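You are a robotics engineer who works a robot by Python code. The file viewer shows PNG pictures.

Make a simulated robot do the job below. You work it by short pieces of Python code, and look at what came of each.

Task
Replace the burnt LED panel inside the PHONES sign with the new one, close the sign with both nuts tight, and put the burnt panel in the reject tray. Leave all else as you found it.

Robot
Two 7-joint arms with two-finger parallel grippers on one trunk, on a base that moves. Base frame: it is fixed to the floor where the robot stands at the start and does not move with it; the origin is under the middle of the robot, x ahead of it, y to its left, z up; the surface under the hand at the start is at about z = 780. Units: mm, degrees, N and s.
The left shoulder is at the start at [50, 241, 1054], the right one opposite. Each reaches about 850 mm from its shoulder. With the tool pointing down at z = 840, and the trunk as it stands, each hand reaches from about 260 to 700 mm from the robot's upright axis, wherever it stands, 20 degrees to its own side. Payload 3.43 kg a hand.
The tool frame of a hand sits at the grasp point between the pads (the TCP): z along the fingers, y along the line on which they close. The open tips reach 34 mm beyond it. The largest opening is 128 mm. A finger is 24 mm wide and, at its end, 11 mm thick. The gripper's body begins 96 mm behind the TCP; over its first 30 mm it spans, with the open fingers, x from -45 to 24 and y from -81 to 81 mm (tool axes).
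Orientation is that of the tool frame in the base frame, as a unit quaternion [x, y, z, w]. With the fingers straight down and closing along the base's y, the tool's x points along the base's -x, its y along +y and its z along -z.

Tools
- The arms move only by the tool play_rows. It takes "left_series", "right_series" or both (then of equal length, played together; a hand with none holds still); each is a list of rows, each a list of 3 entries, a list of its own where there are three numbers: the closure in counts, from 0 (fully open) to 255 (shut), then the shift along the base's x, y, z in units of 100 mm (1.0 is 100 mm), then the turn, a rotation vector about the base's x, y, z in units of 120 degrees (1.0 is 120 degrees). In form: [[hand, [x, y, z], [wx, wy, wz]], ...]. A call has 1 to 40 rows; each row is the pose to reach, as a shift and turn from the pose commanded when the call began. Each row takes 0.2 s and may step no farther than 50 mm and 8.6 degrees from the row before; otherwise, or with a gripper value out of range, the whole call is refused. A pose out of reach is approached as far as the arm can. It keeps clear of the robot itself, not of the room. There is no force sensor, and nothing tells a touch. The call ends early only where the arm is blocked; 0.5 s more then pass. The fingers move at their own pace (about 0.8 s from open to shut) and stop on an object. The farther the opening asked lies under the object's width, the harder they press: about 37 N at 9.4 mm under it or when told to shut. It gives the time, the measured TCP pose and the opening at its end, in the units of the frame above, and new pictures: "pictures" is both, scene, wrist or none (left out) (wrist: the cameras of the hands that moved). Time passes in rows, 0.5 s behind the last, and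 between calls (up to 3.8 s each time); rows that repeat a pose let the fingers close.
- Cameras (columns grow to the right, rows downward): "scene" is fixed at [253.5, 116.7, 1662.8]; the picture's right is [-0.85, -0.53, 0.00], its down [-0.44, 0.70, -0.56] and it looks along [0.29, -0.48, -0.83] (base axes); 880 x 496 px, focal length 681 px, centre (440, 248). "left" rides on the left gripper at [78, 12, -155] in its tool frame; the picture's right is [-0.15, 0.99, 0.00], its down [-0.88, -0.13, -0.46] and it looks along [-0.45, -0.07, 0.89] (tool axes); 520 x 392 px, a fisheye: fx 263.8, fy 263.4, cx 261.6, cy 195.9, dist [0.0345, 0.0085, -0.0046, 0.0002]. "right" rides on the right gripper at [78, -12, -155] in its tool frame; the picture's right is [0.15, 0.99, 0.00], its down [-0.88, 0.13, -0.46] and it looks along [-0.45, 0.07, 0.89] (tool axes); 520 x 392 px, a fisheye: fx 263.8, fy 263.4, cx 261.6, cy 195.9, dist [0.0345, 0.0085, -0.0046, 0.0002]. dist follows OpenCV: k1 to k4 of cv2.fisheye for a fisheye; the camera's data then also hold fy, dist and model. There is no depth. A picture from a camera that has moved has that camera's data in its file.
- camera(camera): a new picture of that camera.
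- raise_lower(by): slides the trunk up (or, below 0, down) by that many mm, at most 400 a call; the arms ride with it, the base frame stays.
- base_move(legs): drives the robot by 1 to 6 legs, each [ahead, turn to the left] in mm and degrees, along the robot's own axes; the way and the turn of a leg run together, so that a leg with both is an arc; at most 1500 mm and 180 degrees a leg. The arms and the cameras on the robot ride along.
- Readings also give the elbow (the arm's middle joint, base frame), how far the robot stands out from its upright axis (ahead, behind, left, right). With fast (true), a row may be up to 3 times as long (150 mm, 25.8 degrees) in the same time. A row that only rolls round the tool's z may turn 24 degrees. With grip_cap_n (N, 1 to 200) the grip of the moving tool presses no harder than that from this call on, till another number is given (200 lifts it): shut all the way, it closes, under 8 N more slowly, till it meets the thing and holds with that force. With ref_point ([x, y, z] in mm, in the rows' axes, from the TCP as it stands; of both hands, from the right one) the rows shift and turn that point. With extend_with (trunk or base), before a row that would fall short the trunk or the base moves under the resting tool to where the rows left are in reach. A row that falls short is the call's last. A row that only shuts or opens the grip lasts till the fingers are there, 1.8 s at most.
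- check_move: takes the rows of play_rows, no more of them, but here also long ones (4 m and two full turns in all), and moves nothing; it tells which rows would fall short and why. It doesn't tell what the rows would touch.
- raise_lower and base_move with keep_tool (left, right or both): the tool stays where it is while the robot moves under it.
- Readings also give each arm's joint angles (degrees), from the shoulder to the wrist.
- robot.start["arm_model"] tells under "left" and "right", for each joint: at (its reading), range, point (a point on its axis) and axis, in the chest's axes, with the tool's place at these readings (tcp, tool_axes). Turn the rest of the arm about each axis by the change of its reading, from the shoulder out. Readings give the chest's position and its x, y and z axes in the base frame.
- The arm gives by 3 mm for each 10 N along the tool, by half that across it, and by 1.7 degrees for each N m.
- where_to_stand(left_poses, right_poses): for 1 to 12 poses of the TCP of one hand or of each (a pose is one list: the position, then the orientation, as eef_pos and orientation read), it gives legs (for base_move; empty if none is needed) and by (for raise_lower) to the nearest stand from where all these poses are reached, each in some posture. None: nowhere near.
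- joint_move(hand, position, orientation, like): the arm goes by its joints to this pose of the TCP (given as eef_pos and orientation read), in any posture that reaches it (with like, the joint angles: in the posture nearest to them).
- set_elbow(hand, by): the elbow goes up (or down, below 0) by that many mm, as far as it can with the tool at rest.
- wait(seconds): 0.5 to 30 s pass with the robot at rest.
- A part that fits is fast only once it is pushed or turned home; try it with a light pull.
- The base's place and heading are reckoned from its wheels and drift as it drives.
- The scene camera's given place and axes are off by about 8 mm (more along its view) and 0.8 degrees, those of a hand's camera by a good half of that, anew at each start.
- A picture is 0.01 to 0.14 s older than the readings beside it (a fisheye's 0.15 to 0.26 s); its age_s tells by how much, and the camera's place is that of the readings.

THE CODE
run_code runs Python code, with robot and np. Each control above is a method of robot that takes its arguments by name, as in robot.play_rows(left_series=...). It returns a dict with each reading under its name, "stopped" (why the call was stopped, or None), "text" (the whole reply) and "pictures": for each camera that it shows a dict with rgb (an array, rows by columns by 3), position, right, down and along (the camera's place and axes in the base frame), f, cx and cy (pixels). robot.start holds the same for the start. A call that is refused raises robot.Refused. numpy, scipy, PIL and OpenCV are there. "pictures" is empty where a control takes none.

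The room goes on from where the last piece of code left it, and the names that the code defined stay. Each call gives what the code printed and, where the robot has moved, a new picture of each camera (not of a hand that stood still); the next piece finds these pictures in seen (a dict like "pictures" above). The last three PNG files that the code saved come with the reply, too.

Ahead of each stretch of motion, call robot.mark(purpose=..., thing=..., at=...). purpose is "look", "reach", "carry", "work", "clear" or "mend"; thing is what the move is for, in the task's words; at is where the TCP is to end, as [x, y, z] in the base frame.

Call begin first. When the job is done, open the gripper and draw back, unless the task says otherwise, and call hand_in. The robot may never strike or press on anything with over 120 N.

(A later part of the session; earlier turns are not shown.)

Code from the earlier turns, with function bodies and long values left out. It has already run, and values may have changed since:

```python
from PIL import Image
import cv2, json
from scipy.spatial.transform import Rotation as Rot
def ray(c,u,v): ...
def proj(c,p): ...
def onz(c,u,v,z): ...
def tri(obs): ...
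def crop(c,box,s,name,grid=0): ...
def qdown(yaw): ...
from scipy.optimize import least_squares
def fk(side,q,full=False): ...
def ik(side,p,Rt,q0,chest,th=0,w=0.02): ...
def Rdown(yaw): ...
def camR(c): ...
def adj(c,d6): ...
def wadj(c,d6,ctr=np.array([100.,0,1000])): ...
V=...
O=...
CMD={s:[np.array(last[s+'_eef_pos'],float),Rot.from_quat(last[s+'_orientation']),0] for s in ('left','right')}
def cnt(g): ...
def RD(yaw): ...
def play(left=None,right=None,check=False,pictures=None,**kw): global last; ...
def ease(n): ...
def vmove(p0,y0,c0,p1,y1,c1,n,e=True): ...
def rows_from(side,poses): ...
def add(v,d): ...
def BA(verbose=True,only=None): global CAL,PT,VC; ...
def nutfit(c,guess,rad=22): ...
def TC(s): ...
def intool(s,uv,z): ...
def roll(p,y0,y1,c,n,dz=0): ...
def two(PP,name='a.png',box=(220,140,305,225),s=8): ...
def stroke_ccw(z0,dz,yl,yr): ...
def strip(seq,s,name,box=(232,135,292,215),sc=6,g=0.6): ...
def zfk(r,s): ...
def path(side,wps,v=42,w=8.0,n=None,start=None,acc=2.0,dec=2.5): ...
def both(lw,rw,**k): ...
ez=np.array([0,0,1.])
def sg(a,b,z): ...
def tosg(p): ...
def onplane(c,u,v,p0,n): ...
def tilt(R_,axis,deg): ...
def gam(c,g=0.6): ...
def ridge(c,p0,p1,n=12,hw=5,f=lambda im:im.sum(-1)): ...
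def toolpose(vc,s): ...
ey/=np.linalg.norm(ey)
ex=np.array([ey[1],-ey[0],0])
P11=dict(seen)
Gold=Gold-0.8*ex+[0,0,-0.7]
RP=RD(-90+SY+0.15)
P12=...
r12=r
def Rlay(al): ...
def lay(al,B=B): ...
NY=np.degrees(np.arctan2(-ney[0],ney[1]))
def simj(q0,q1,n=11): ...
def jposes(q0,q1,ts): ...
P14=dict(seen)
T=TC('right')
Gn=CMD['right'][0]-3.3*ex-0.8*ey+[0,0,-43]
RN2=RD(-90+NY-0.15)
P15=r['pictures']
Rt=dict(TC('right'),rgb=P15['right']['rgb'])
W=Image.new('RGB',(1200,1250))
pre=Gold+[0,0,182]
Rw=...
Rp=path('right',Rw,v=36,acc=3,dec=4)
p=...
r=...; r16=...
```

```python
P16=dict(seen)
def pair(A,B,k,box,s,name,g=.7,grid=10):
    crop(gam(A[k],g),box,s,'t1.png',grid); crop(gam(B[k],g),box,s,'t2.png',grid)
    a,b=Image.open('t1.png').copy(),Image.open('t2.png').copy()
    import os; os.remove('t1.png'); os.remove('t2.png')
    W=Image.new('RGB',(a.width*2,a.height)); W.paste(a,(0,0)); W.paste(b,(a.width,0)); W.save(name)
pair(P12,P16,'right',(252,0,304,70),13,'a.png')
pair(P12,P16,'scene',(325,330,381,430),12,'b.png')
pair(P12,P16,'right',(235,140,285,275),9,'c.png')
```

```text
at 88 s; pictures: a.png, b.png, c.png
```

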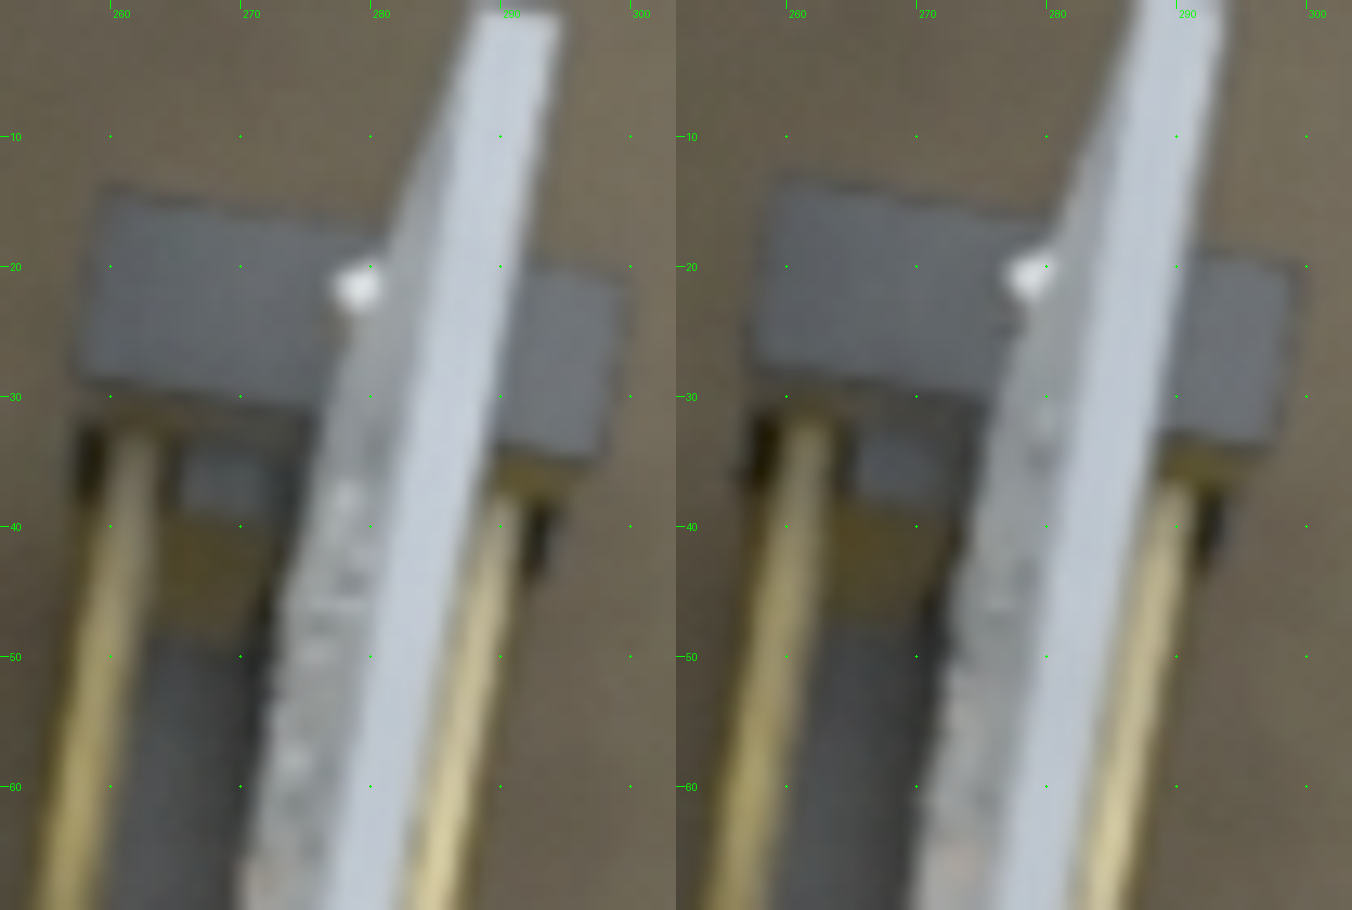

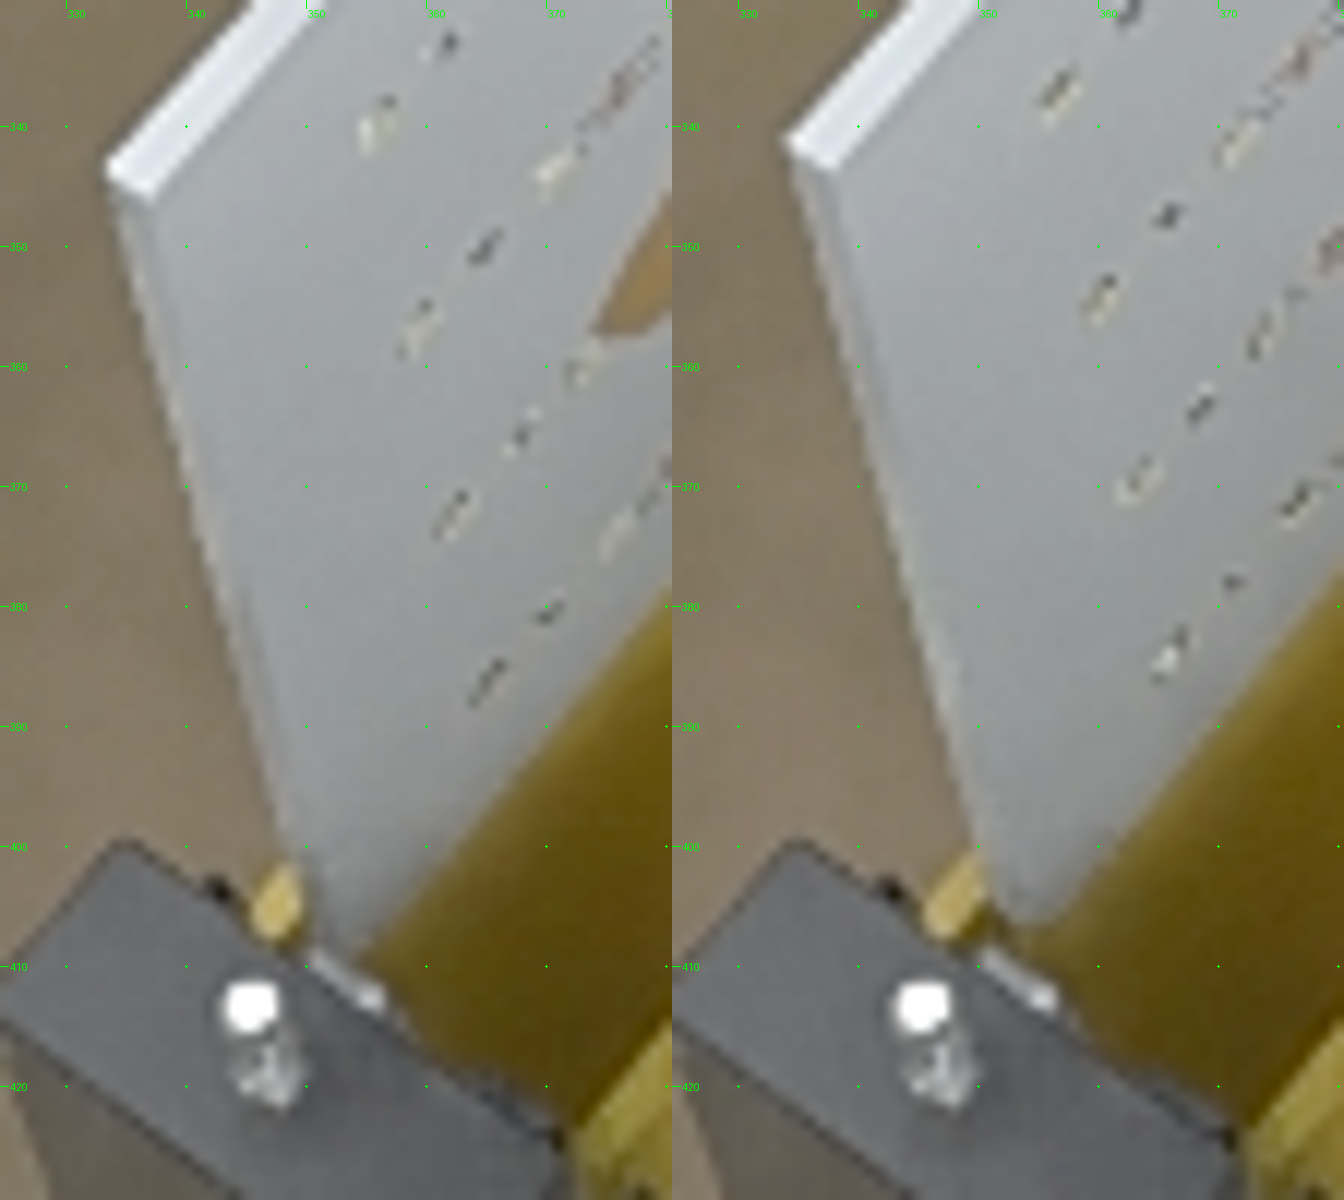

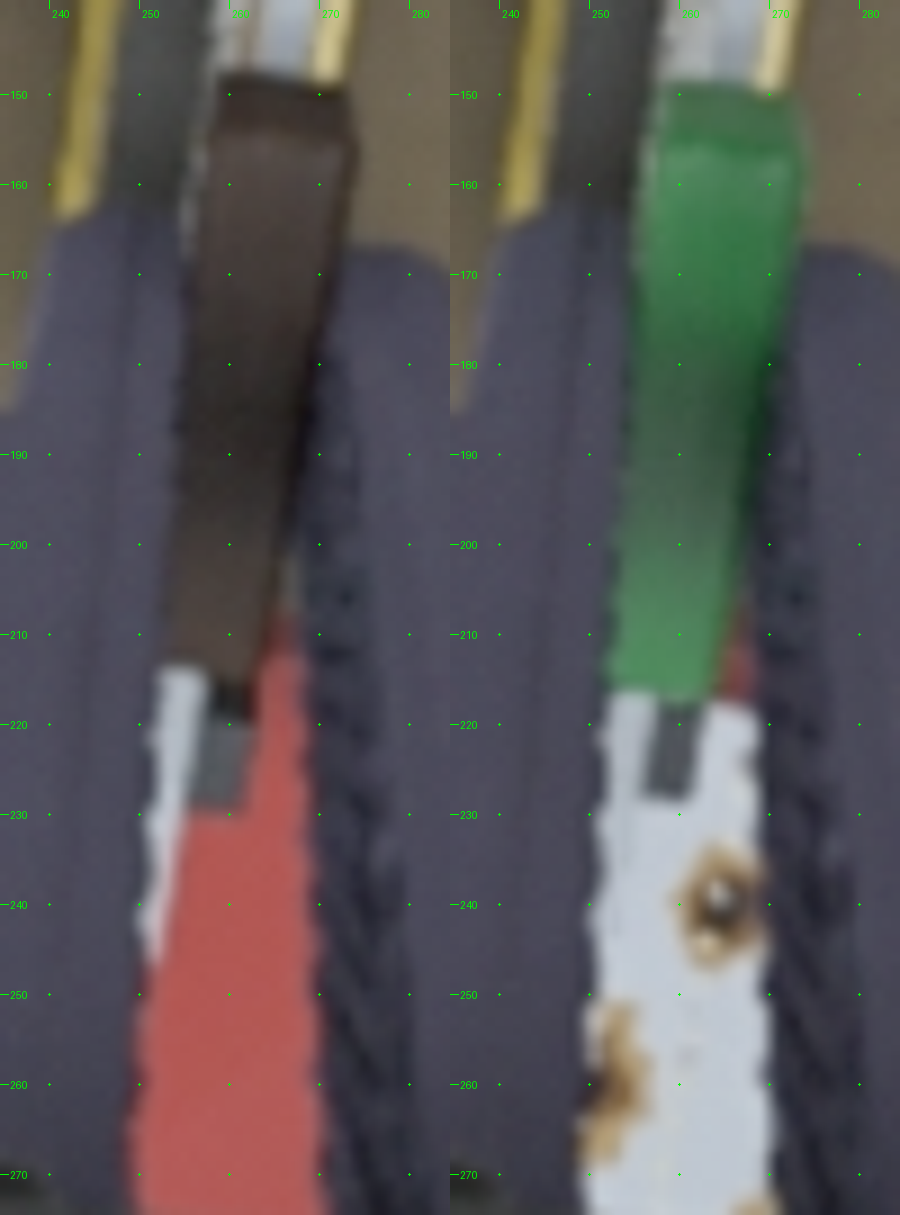

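```python
S_=VC['S']
print('post inner edge',[tosg(onz(S_,u,v,970)) for u,v in [(334.8,399.2),(371.5,425)]])
for nm,t,b,zt in (('old',(334.8,344.7),(353,409),1128),('new',(335.7,342.3),(354,406.3),1130)):
    for dz in (-1.5,0,1.5):
        print(nm,tosg(onz(S_,*t,zt+dz)),tosg(onz(S_,*b,zt+dz-150)))
R16=adj(P16['right'],CAL['right'])
print('post in R16',[tosg(onz(R16,u,v,970)) for u,v in [(257,27.7),(297.5,34.2)]],'corner',tosg(onz(R16,290.6,-1,1130)), 'far post',tosg(onz(R16,258.5,228.6,970)))
R12=adj(P12['right'],CAL['right']); print('old: corner',tosg(onz(R12,291.3,.8,1128)),'far post',tosg(onz(R12,258.5,230,970)),tosg(onz(R12,259.5,220,970)))
T=TC('right')
for z in (15,16,17,18,19): print(z,'new',onz(T,265.5,156.2,z),onz(T,257.5,217,z),'old',onz(T,265.5,154.7,z),onz(T,257,214.3,z))
# panel's line in the picture
from scipy.ndimage import map_coordinates
def edges(c,rows,u0,u1):
    g=c['rgb'].astype(float)[...,2]; out=[]
    for v in rows:
        uc=u0+(u1-u0)*(v-rows[0])/(rows[-1]-rows[0]); us=np.arange(uc-2.5,uc+2.5,.1)
        pr=sum(map_coordinates(g,[np.full_like(us,v+k),us-0.16*k],order=3) for k in (-1,0,1)); d=-np.gradient(pr); out.append((us[np.argmax(d)],v))
    return out
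for nm,PP,z in (('old',P12,37),('new',P16,35)):
    print(nm,[onz(T,u,v,z)[:2] for u,v in edges(PP['right'],[5,12,25,32],293.7,289.5)],[onz(T,u,v,z)[:2] for u,v in edges(PP['right'],[221,224,227],256.5,255.7)])
```

```text
post inner edge [array([ 25.7, 135.4, 970. ]), array([-23.8, 134.6, 970. ])]
old [   1.3  134.6 1126.5] [  0.8 134.  976.5]
old [   0.6  135.  1128. ] [  0.3 134.4 978. ]
old [  -0.   135.5 1129.5] [ -0.2 134.7 979.5]
new [   1.3  133.  1128.5] [  1.2 131.6 978.5]
new [   0.6  133.4 1130. ] [  0.7 132.  980. ]
new [   0.   133.9 1131.5] [  0.2 132.3 981.5]
post in R16 [array([-24.5, 134.3, 970. ]), array([ 26.6, 135. , 970. ])] corner [   0.4  133.6 1130. ] far post [  22.8 -155.   970. ]
old: corner [   0.2  133.4 1128. ] far post [  21.2 -156.5  970. ] [  19.9 -137.6  970. ]
15 new [25.1 -1.4 15. ] [-23.1   0.3  15. ] old [26.1 -1.5 15. ] [-20.8  -0.4  15. ]
16 new [24.7 -1.3 16. ] [-23.7   0.4  16. ] old [25.8 -1.5 16. ] [-21.4  -0.3  16. ]
17 new [24.4 -1.2 17. ] [-24.3   0.5  17. ] old [25.5 -1.4 17. ] [-22.   -0.2  17. ]
18 new [24.1 -1.1 18. ] [-24.9   0.6  18. ] old [25.2 -1.3 18. ] [-22.5  -0.1  18. ]
19 new [23.8 -1.1 19. ] [-25.5   0.7  19. ] old [24.9 -1.2 19. ] [-23.1  -0.1  19. ]
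old [array([130.8,   1.7]), array([125.5,   1.7]), array([116. ,   1.7]), array([110.8,   1.5])] [array([-40.5,   1.6]), array([-43.6,   1.8]), array([-46.8,   1.4])]
new [array([130.1,   0.9]), array([124.9,   0.9]), array([115.5,   1. ]), array([110.4,   1.1])] [array([-39.1,   2.1]), array([-42.3,   1.9]), array([-45.3,   2.1])]
at 88 s; pictures: none, as the robot has not moved
```

```python
RI=tilt(tilt(RP,ez,-0.35),ex,0.3)
pI=pre+0.9*ey
robot.mark(purpose="work",thing="slide the new LED panel into the sign",at=(Gold+[0,0,-2]).tolist())
Rp=[(pI+[0,0,-2],RI,255),(pI+[0,0,-6],RI,255),(pI+[0,0,-10],RI,255),(pI+[0,0,-14],RI,255),(pI+[0,0,-18],RI,255)]
r=play(right=Rp); r17=r
P17=dict(scene=robot.camera(camera='scene')['pictures']['scene'],right=robot.camera(camera='right')['pictures']['right'])
pair(P16,P17,'right',(252,0,304,70),13,'a.png')
pair(P16,P17,'scene',(325,330,381,430),12,'b.png')
pair(P16,P17,'right',(235,140,285,275),9,'c.png')
```

```text
right t 89.5 pos [457.8, -201.5, 1149.2] err [ 0.6 -2.   2.9] rot err [0.59, 0.07, 0.01] gap 11.4 q [127.0, 52.5, -92.5, 121.3, -56.1, 100.0, -14.8]
at 90 s; pictures: scene, right, a.png, b.png, c.png
```

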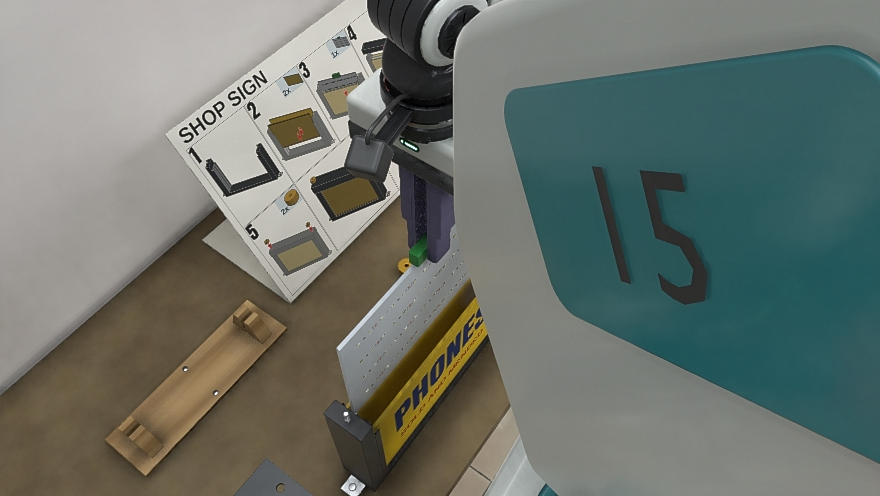

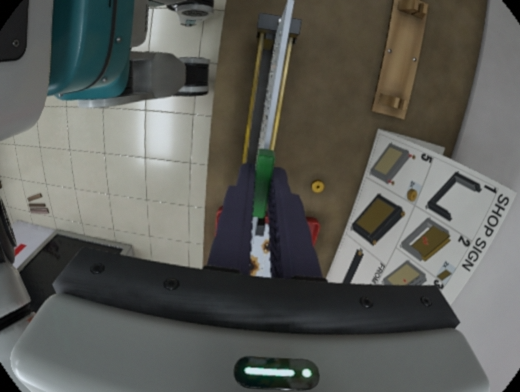

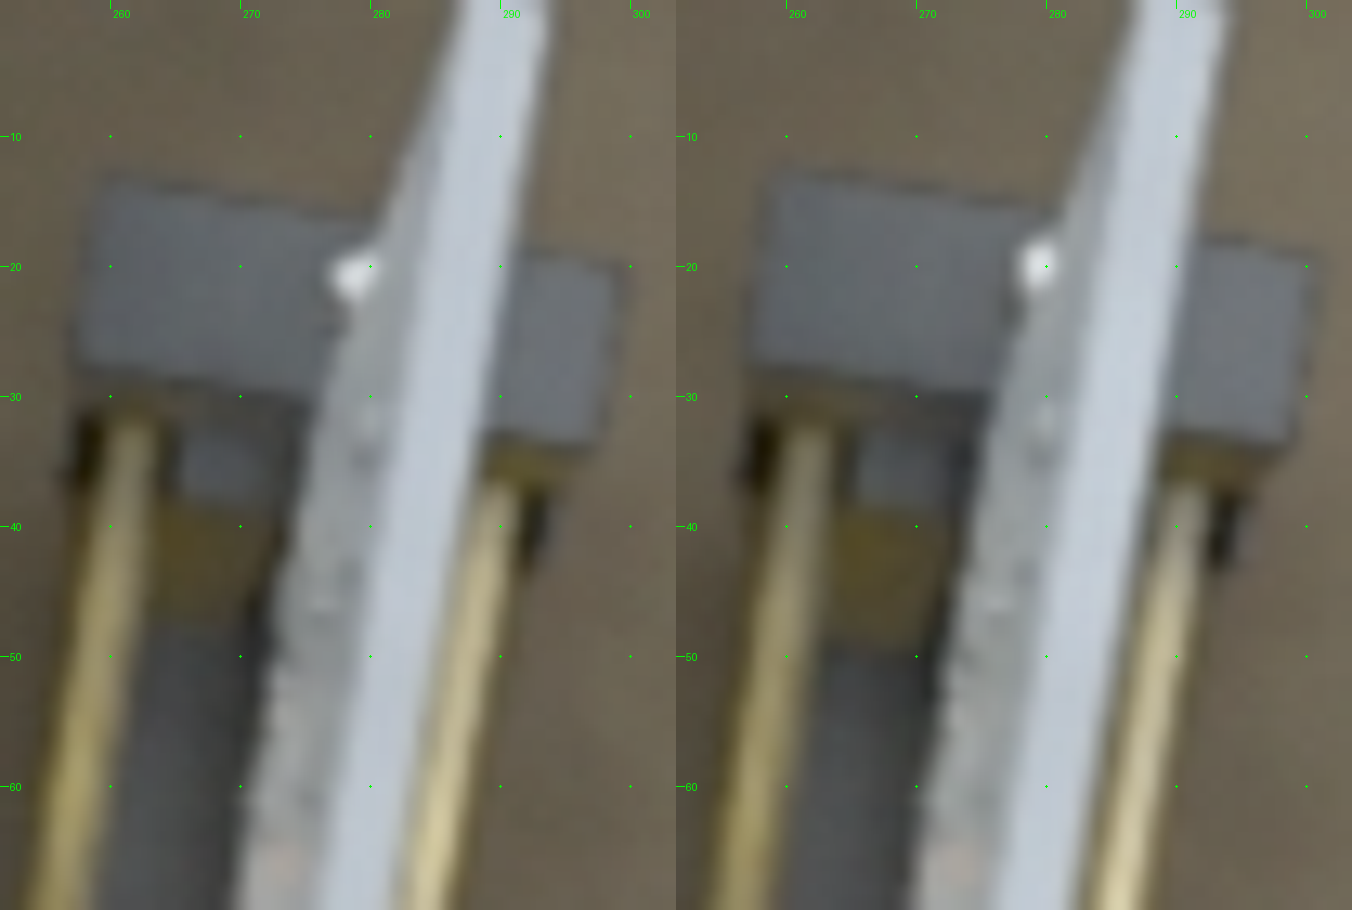

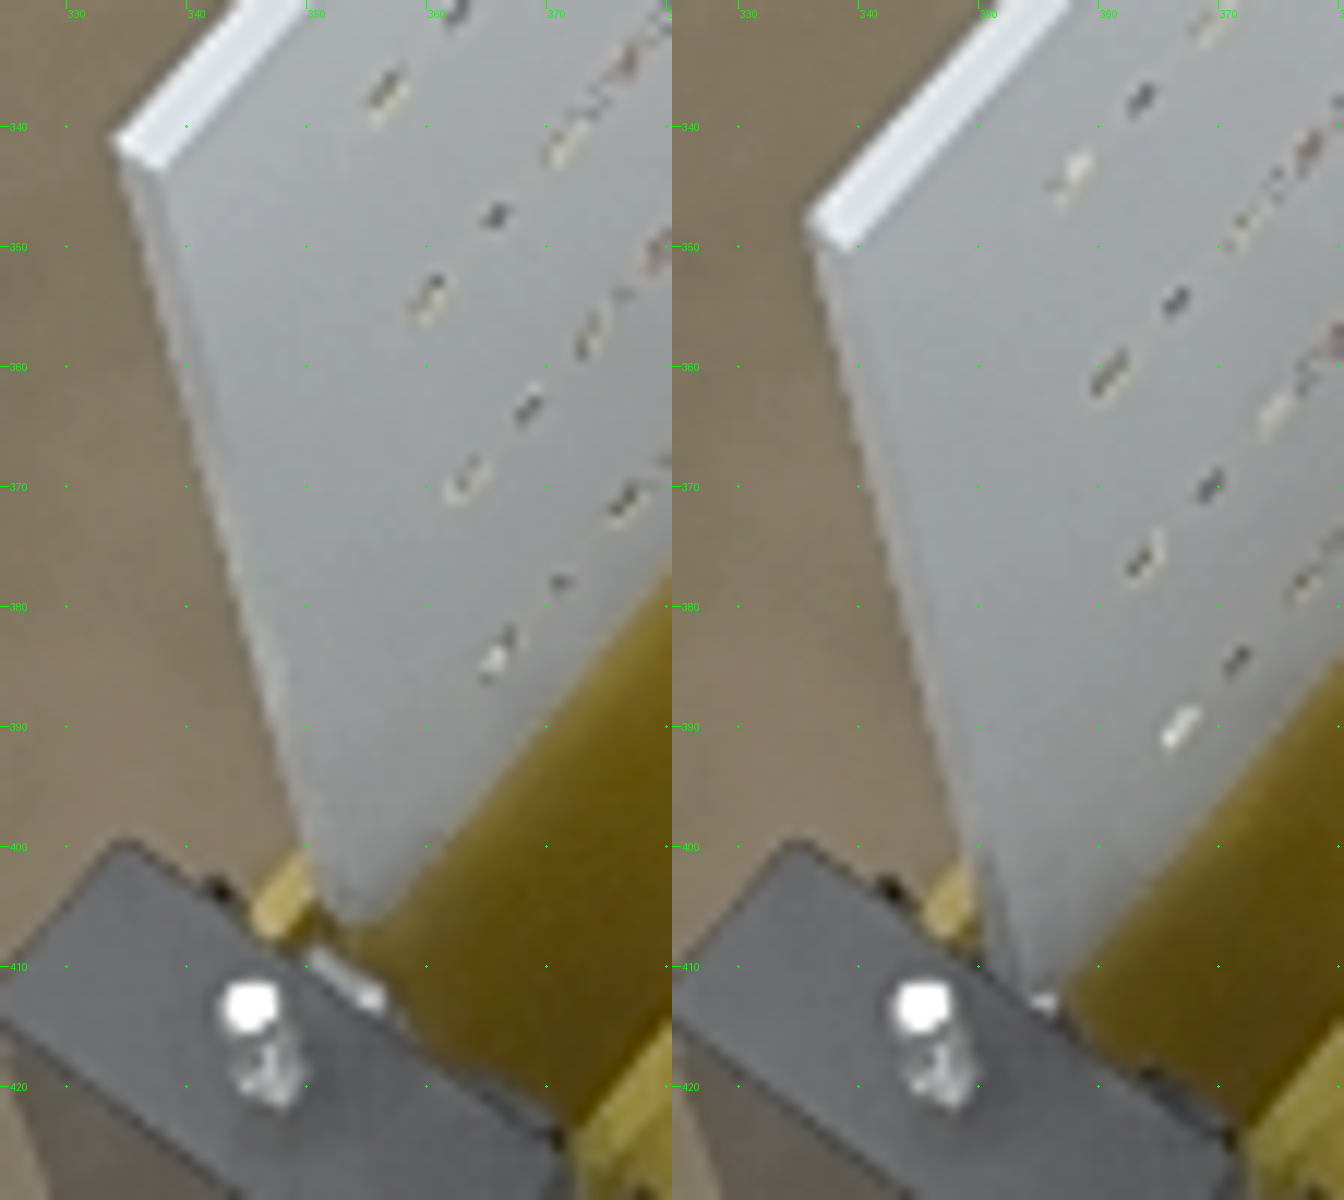

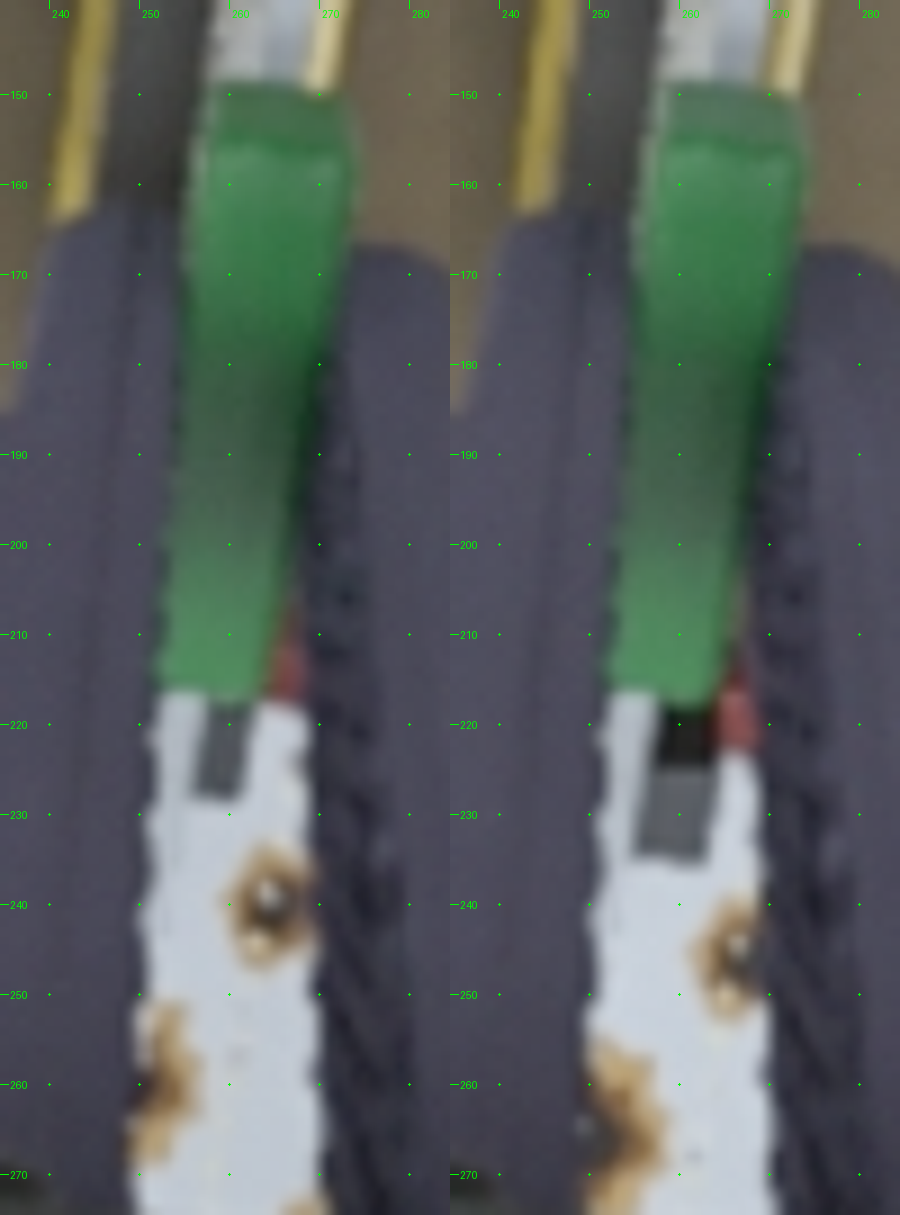

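```python
def track(A,B,pts,win=8):
    a=cv2.cvtColor(A['rgb'],cv2.COLOR_RGB2GRAY); b=cv2.cvtColor(B['rgb'],cv2.COLOR_RGB2GRAY)
    p1,st,er=cv2.calcOpticalFlowPyrLK(a,b,np.float32(pts)[:,None],None,winSize=(2*win+1,2*win+1),maxLevel=2)
    return p1[:,0].astype(float)
feat=[((394,1),786),((426,2),786),((369,108),786),((401,115),786),((385,51),787),((414,58),787),((315,183),796),((375,127),783),((259,13),970),((299,20),970),((37,198),0),((130,243),0),((150,188),0),((148,140),0),((316,217),804),((217,202),804)]
uv0=[f[0] for f in feat]; uv1=track(P16['right'],P17['right'],uv0,6)
W3=[onz(R16,*u,z) for u,z in feat]
def fitcam(c,W3,uv):
    res=least_squares(lambda x:np.concatenate([proj(adj(c,x),w)-u for w,u in zip(W3,uv)]),np.zeros(6),loss='soft_l1',f_scale=.3)
    return adj(c,res.x),res.fun.reshape(-1,2)
c17,e=fitcam(R16,W3,uv1); print(np.round(e,1).tolist())
pa,Ra=toolpose(R16,'right'); pb,Rb=toolpose(c17,'right')
print('moved',tosg(pb)-tosg(pa),(Rb*Ra.inv()).as_rotvec(degrees=True).round(2).tolist())
for nm,p_,R_ in (('16',pa,Ra),('17',pb,Rb)):
    print(nm,[tosg(p_+R_.apply(v)) for v in [(133.6,-1.3,35),(133,-1.3,185.8),(-135.5,0.4,185.8)]])
print('scene top corner',[tosg(onplane(S_,337.5,348.8,sg(a,0,0),ex)) for a in (0,0.7,1.4)],[tosg(onplane(S_,335.7,342.3,sg(a,0,0),ex)) for a in (0,0.7)])
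print(zfk(r17,'right')-zfk(r16,'right'),(Rot.from_matrix(np.array(r17['chest axes']).T@fk('right',r17['right_joint angles'])[1])*Rot.from_matrix(np.array(r16['chest axes']).T@fk('right',r16['right_joint angles'])[1]).inv()).as_rotvec(degrees=True).round(2).tolist())
print(r16['chest position'],r17['chest position'],r17['chest axes'])
```

```text
[[0.0, -1.6], [-0.6, 0.5], [0.4, -0.1], [-0.1, -0.1], [-0.1, 0.4], [-0.3, 0.0], [0.1, 0.0], [0.1, 0.5], [1.5, -4.7], [-0.3, 0.1], [1.2, 0.2], [0.5, -0.0], [-26.4, -64.4], [-0.1, -5.6], [0.5, 0.6], [-0.5, 0.1]]
moved [ -0.7  -0.2 -14.7] [0.72, 0.2, -0.6]
16 [array([   0.3,  132.9, 1130.6]), array([  0.3, 131.8, 979.8]), array([   3.4, -136.6,  980.6])]
17 [array([   0.8,  133.1, 1117.5]), array([  0.2, 133.9, 966.7]), array([   0.5, -134.6,  964.2])]
scene top corner [array([  -0. ,  133.8, 1118.9]), array([   0.7,  133.3, 1117.2]), array([   1.4,  132.8, 1115.5])] [array([   0. ,  133.9, 1131.5]), array([   0.7,  133.4, 1129.9])]
[ -0.2  -1.3 -14.8] [1.05, 0.19, -0.51]
[137.4, 0.2, 1196.7] [137.2, -1.2, 1196.7] [[1.0, -0.0039, 0.0004], [0.0039, 1.0, 0.0007], [-0.0004, -0.0007, 1.0]]
at 90 s; pictures: none, as the robot has not moved
```

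```python
robot.mark(purpose="mend",thing="free the new panel's corner from the post",at=(pI+[0,0,-26]).tolist())
R0_=tilt(RP,ez,-0.35); bm=np.array([0,0,185.8])
B0=pre+RP.apply(bm)
def ins(db,dz,t,da=0):
    R_=tilt(R0_,ex,t); return (B0+db*ey+da*ex+[0,0,dz]-R_.apply(bm),R_,255)
print(ins(1.87,-18,.3)[0],CMD['right'][0])
Rp=[ins(1.4,-15,1.3),ins(0.4,-15,1.3),ins(0.3,-16,1.3),ins(0.4,-20,1.0),ins(0.6,-24,.6),ins(0.7,-27,.3)]
r=play(right=Rp); r18=r
P18=dict(scene=robot.camera(camera='scene')['pictures']['scene'],right=robot.camera(camera='right')['pictures']['right'])
print(zfk(r18,'right')-zfk(r16,'right'),CMD['right'][0]-pre,r['chest position'])
pair(P17,P18,'right',(252,0,304,70),13,'a.png')
pair(P17,P18,'scene',(325,330,381,430),12,'b.png')
pair(P17,P18,'right',(235,140,285,275),9,'c.png')
```

```text
[ 457.2 -199.5 1146.3] [ 457.2 -199.5 1146.3]
right t 91.1 pos [459.7, -200.3, 1137.9] err [2.6 0.4 0.6] rot err [0.11, 0.09, 0.01] gap 11.4 q [125.7, 52.7, -93.1, 122.8, -57.8, 98.9, -14.2]
[  0.9   0.7 -27.1] [ -0.   -0.3 -27. ] [137.8, 0.7, 1197.2]
at 91 s; pictures: scene, right, a.png, b.png, c.png
```

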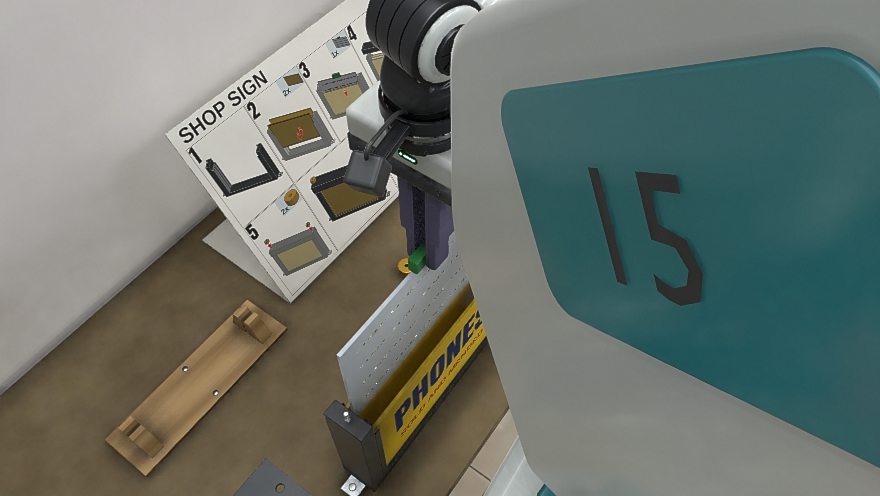

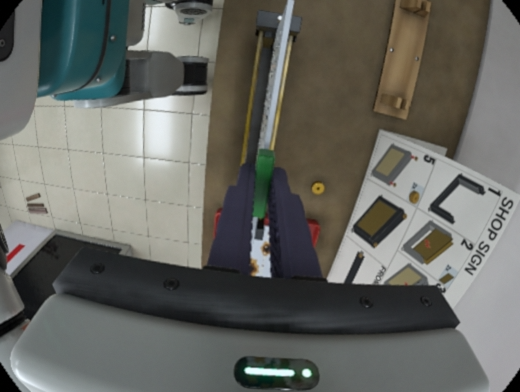

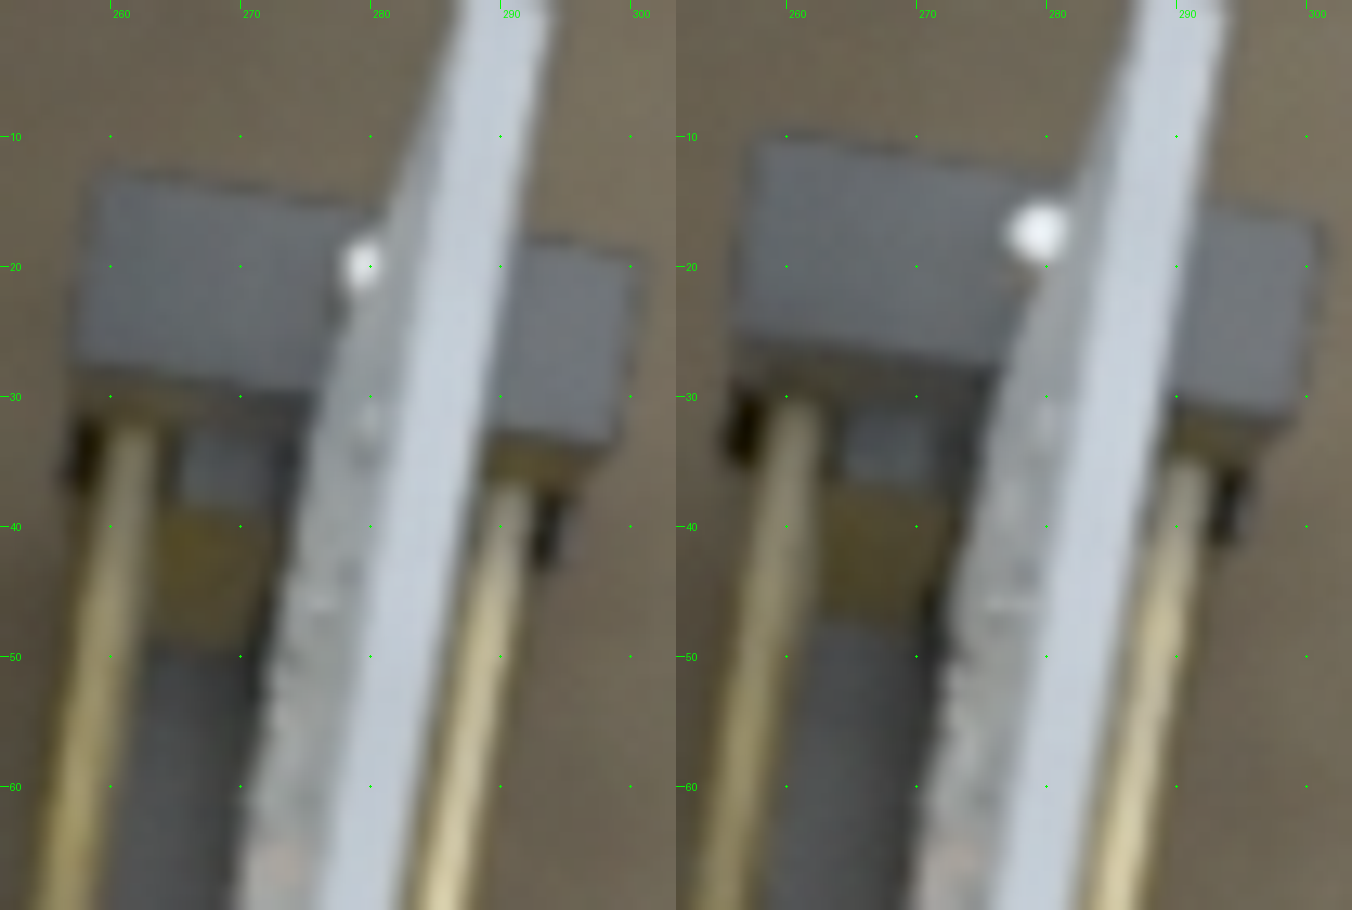

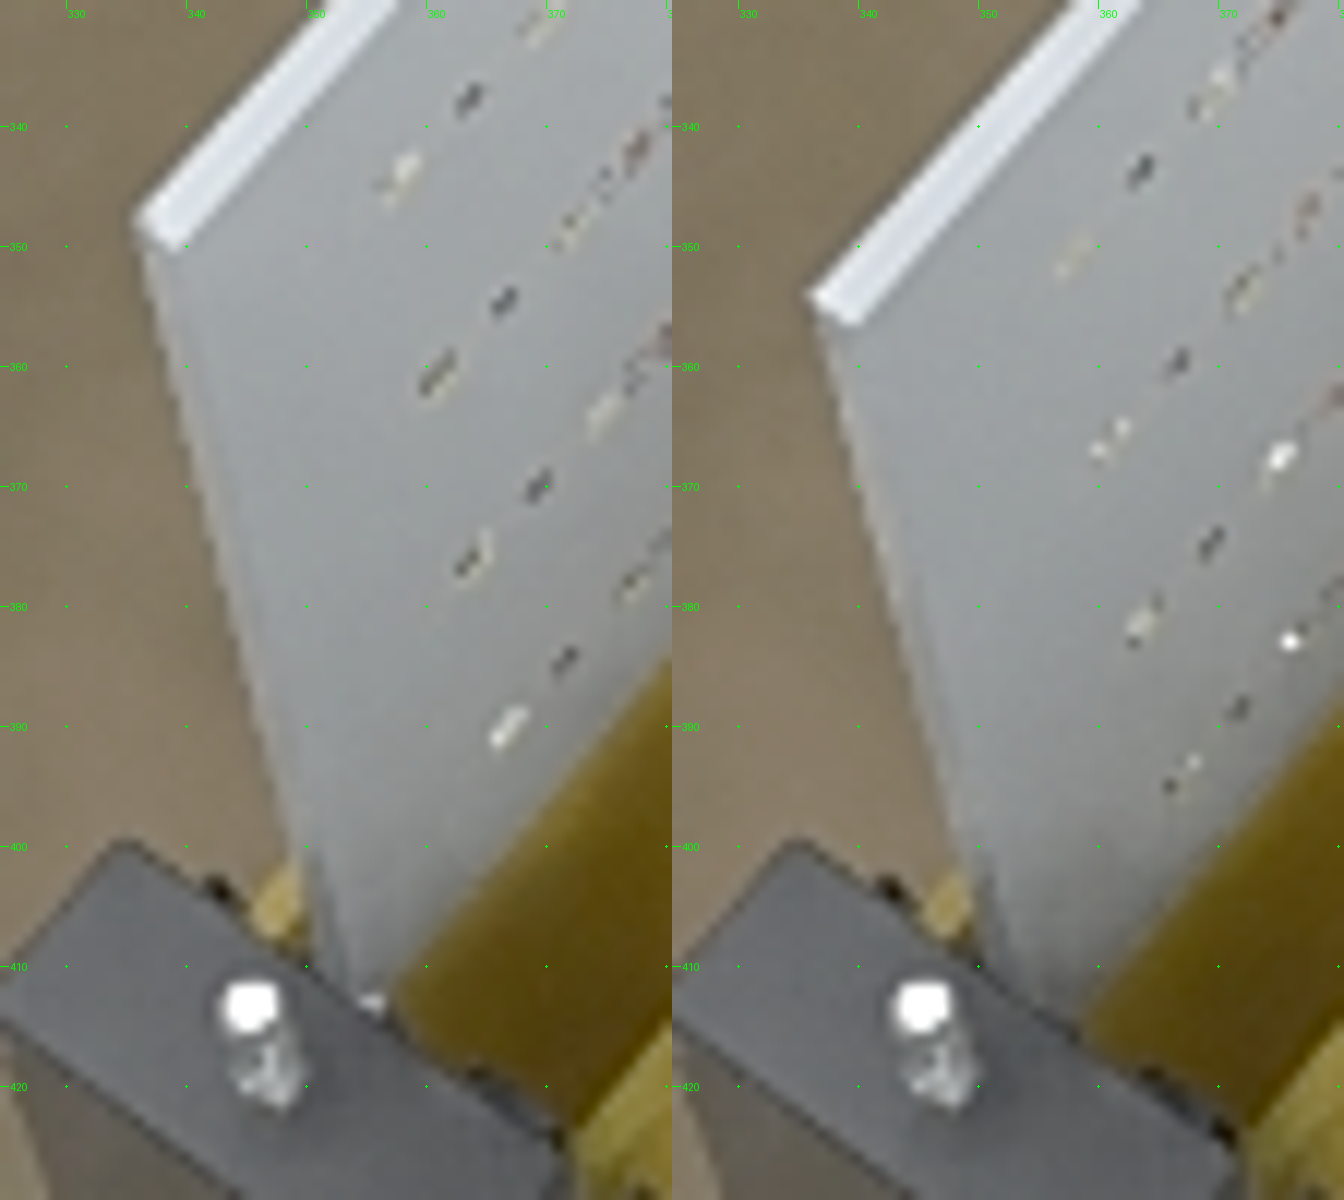

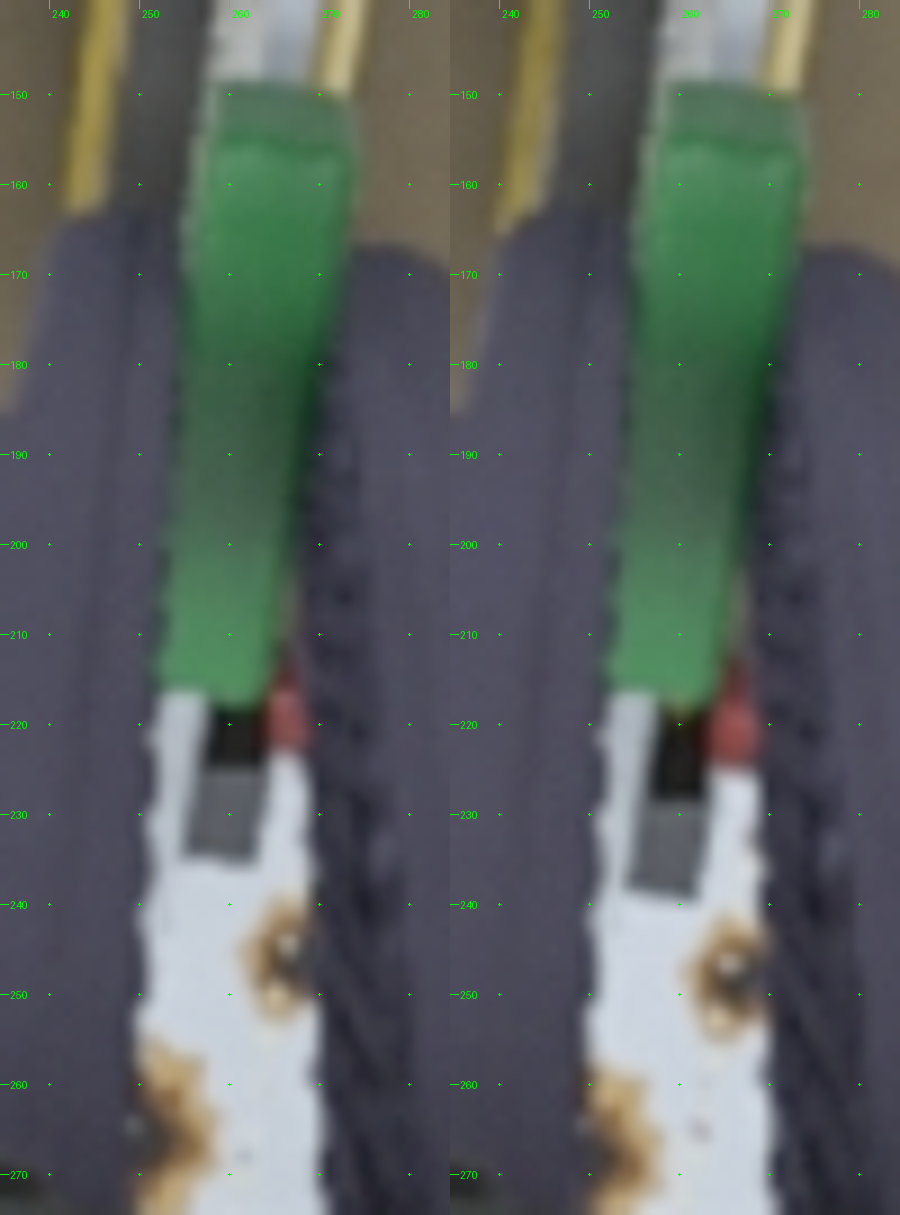

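```python
T=TC('right'); zp=1138.5-968.5
print('left post (tool)',[onz(T,u,v,zp) for u,v in [(256,25.3),(299,32),(257.5,9.5),(301.5,16.3)]])
print('left rib',[onz(T,u,v,1138.5-940) for u,v in [(264.3,34),(271.5,35)]])
print('right post',[onz(T,u,v,zp) for u,v in [(263.2,229),(262,239.5)]])
print('panel top edge (back side)',[onz(T,u,v,35)[:2] for u,v in edges(P18['right'],[5,12,22],293.5,290.8)],[onz(T,u,v,35)[:2] for u,v in edges(P18['right'],[220,223,226],257,256.2)])
print('panel bottom front edge',[onz(T,u,v,185.8) for u,v in [(276,30),(272.7,45),(269.3,68)]])
print('scene top corner',tosg(onz(S_,337.8,355,1138-35+0.7)))
for PP,nm in ((P18,'18'),(P12,'12')):
    g=PP['right']['rgb'][...,2].astype(float)
    for v in (60,80,100,120,140):
        u0=int(round(proj(T,[0,0,185.8])[0]+(133.5-v)*0.155))
        us=np.arange(u0-7,u0+2,.1); pr=sum(map_coordinates(g,[np.full_like(us,v+k),us-0.15*k],order=3) for k in range(-4,5)); u=us[np.argmax(np.gradient(pr))]
        print(nm,round(u,1),v,onz(T,u,v,186))
```

```text
left post (tool) [array([134.2, -26.7, 170. ]), array([134.9,  23.5, 170. ]), array([153.5, -28. , 170. ]), array([154.4,  23.2, 170. ])]
left rib [array([129.3, -15.9, 198.5]), array([129.4,  -6.8, 198.5])]
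right post [array([-136. ,   24.2,  170. ]), array([-155.3,   25.4,  170. ])]
panel top edge (back side) [array([130.1,   0.9]), array([125.,   1.]), array([117.7,   1.1])] [array([-38.1,   2.2]), array([-41.2,   2. ]), array([-44.3,   2.1])]
panel bottom front edge [array([134.8,  -2.6, 185.8]), array([115.4,  -3.6, 185.8]), array([ 86.1,  -3.1, 185.8])]
scene top corner [   2.1  133.7 1103.7]
18 271.2 60 [ 96.5  -2.4 186. ]
18 268.0 80 [ 70.9  -2.2 186. ]
18 264.7 100 [ 45.   -2.3 186. ]
18 261.9 120 [ 18.6  -1.8 186. ]
18 258.7 140 [ -8.7  -1.8 186. ]
12 271.7 60 [ 96.6  -1.8 186. ]
12 268.1 80 [ 70.9  -2.1 186. ]
12 264.9 100 [ 45.   -2.1 186. ]
12 262.0 120 [ 18.7  -1.7 186. ]
12 258.7 140 [ -8.7  -1.8 186. ]
at 91 s; pictures: none, as the robot has not moved
```

```python
robot.mark(purpose="work",thing="slide the new LED panel into the sign",at=(Gold+[0,0,-2]).tolist())
R0_=tilt(R0_,ez,-0.1)
Rp=[ins(0.7,-30,.3,-1.3),ins(0.7,-35,.3,-1.3),ins(0.7,-40,.3,-1.3),ins(0.7,-45,.3,-1.3),ins(0.7,-50,.3,-1.3)]
r=play(right=Rp); r19=r
print(zfk(r,'right')-zfk(r16,'right'),CMD['right'][0]-pre,r['chest position'])
```

```text
right t 92.3 pos [457.9, -201.0, 1115.5] err [ 2.1 -0.4  1.2] rot err [0.27, 0.08, 0.11] gap 11.4 q [123.3, 53.8, -94.1, 125.7, -60.6, 96.5, -13.4]
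[ -0.5   0.7 -49.7] [ -1.3  -0.2 -50. ] [137.9, 0.8, 1197.2]
at 92 s; pictures: scene, right
```

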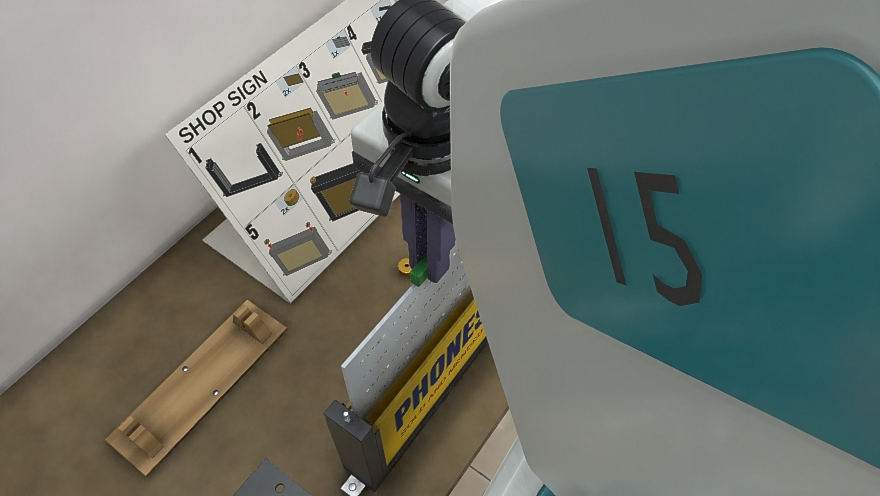

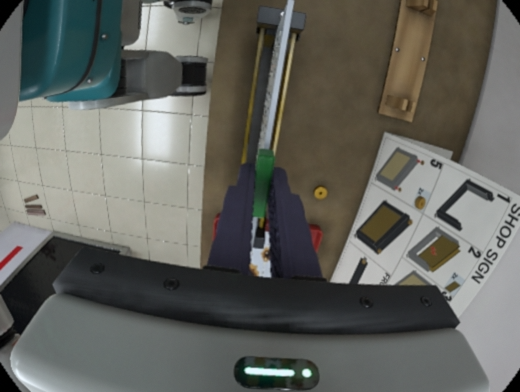

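```python
Rp=path('right',[ins(0.7,-120,.25,-1.1),ins(0.7,-185.5,.2,-0.9)],v=20,acc=2,dec=4)
r=play(right=Rp); r20=r
print(zfk(r,'right')-zfk(r16,'right'),CMD['right'][0]-pre,r['chest position'])
P20=dict(scene=robot.camera(camera='scene')['pictures']['scene'],right=robot.camera(camera='right')['pictures']['right'])
pair(P11,P20,'right',(245,0,330,70),8,'a.png')
pair(P11,P20,'scene',(330,290,470,440),5,'b.png')
```

```text
right t 94.6 pos [457.2, -199.3, 979.7] err [0.9 1.  0.9] rot err [-0.12, -0.07, 0.04] gap 11.4 q [109.1, 55.0, -106.4, 134.2, -82.6, 82.0, -9.3]
[  -3.1   -0.  -185.4] [  -0.9    0.1 -185.5] [135.7, -0.8, 1196.4]
at 95 s; pictures: scene, right, a.png, b.png
```

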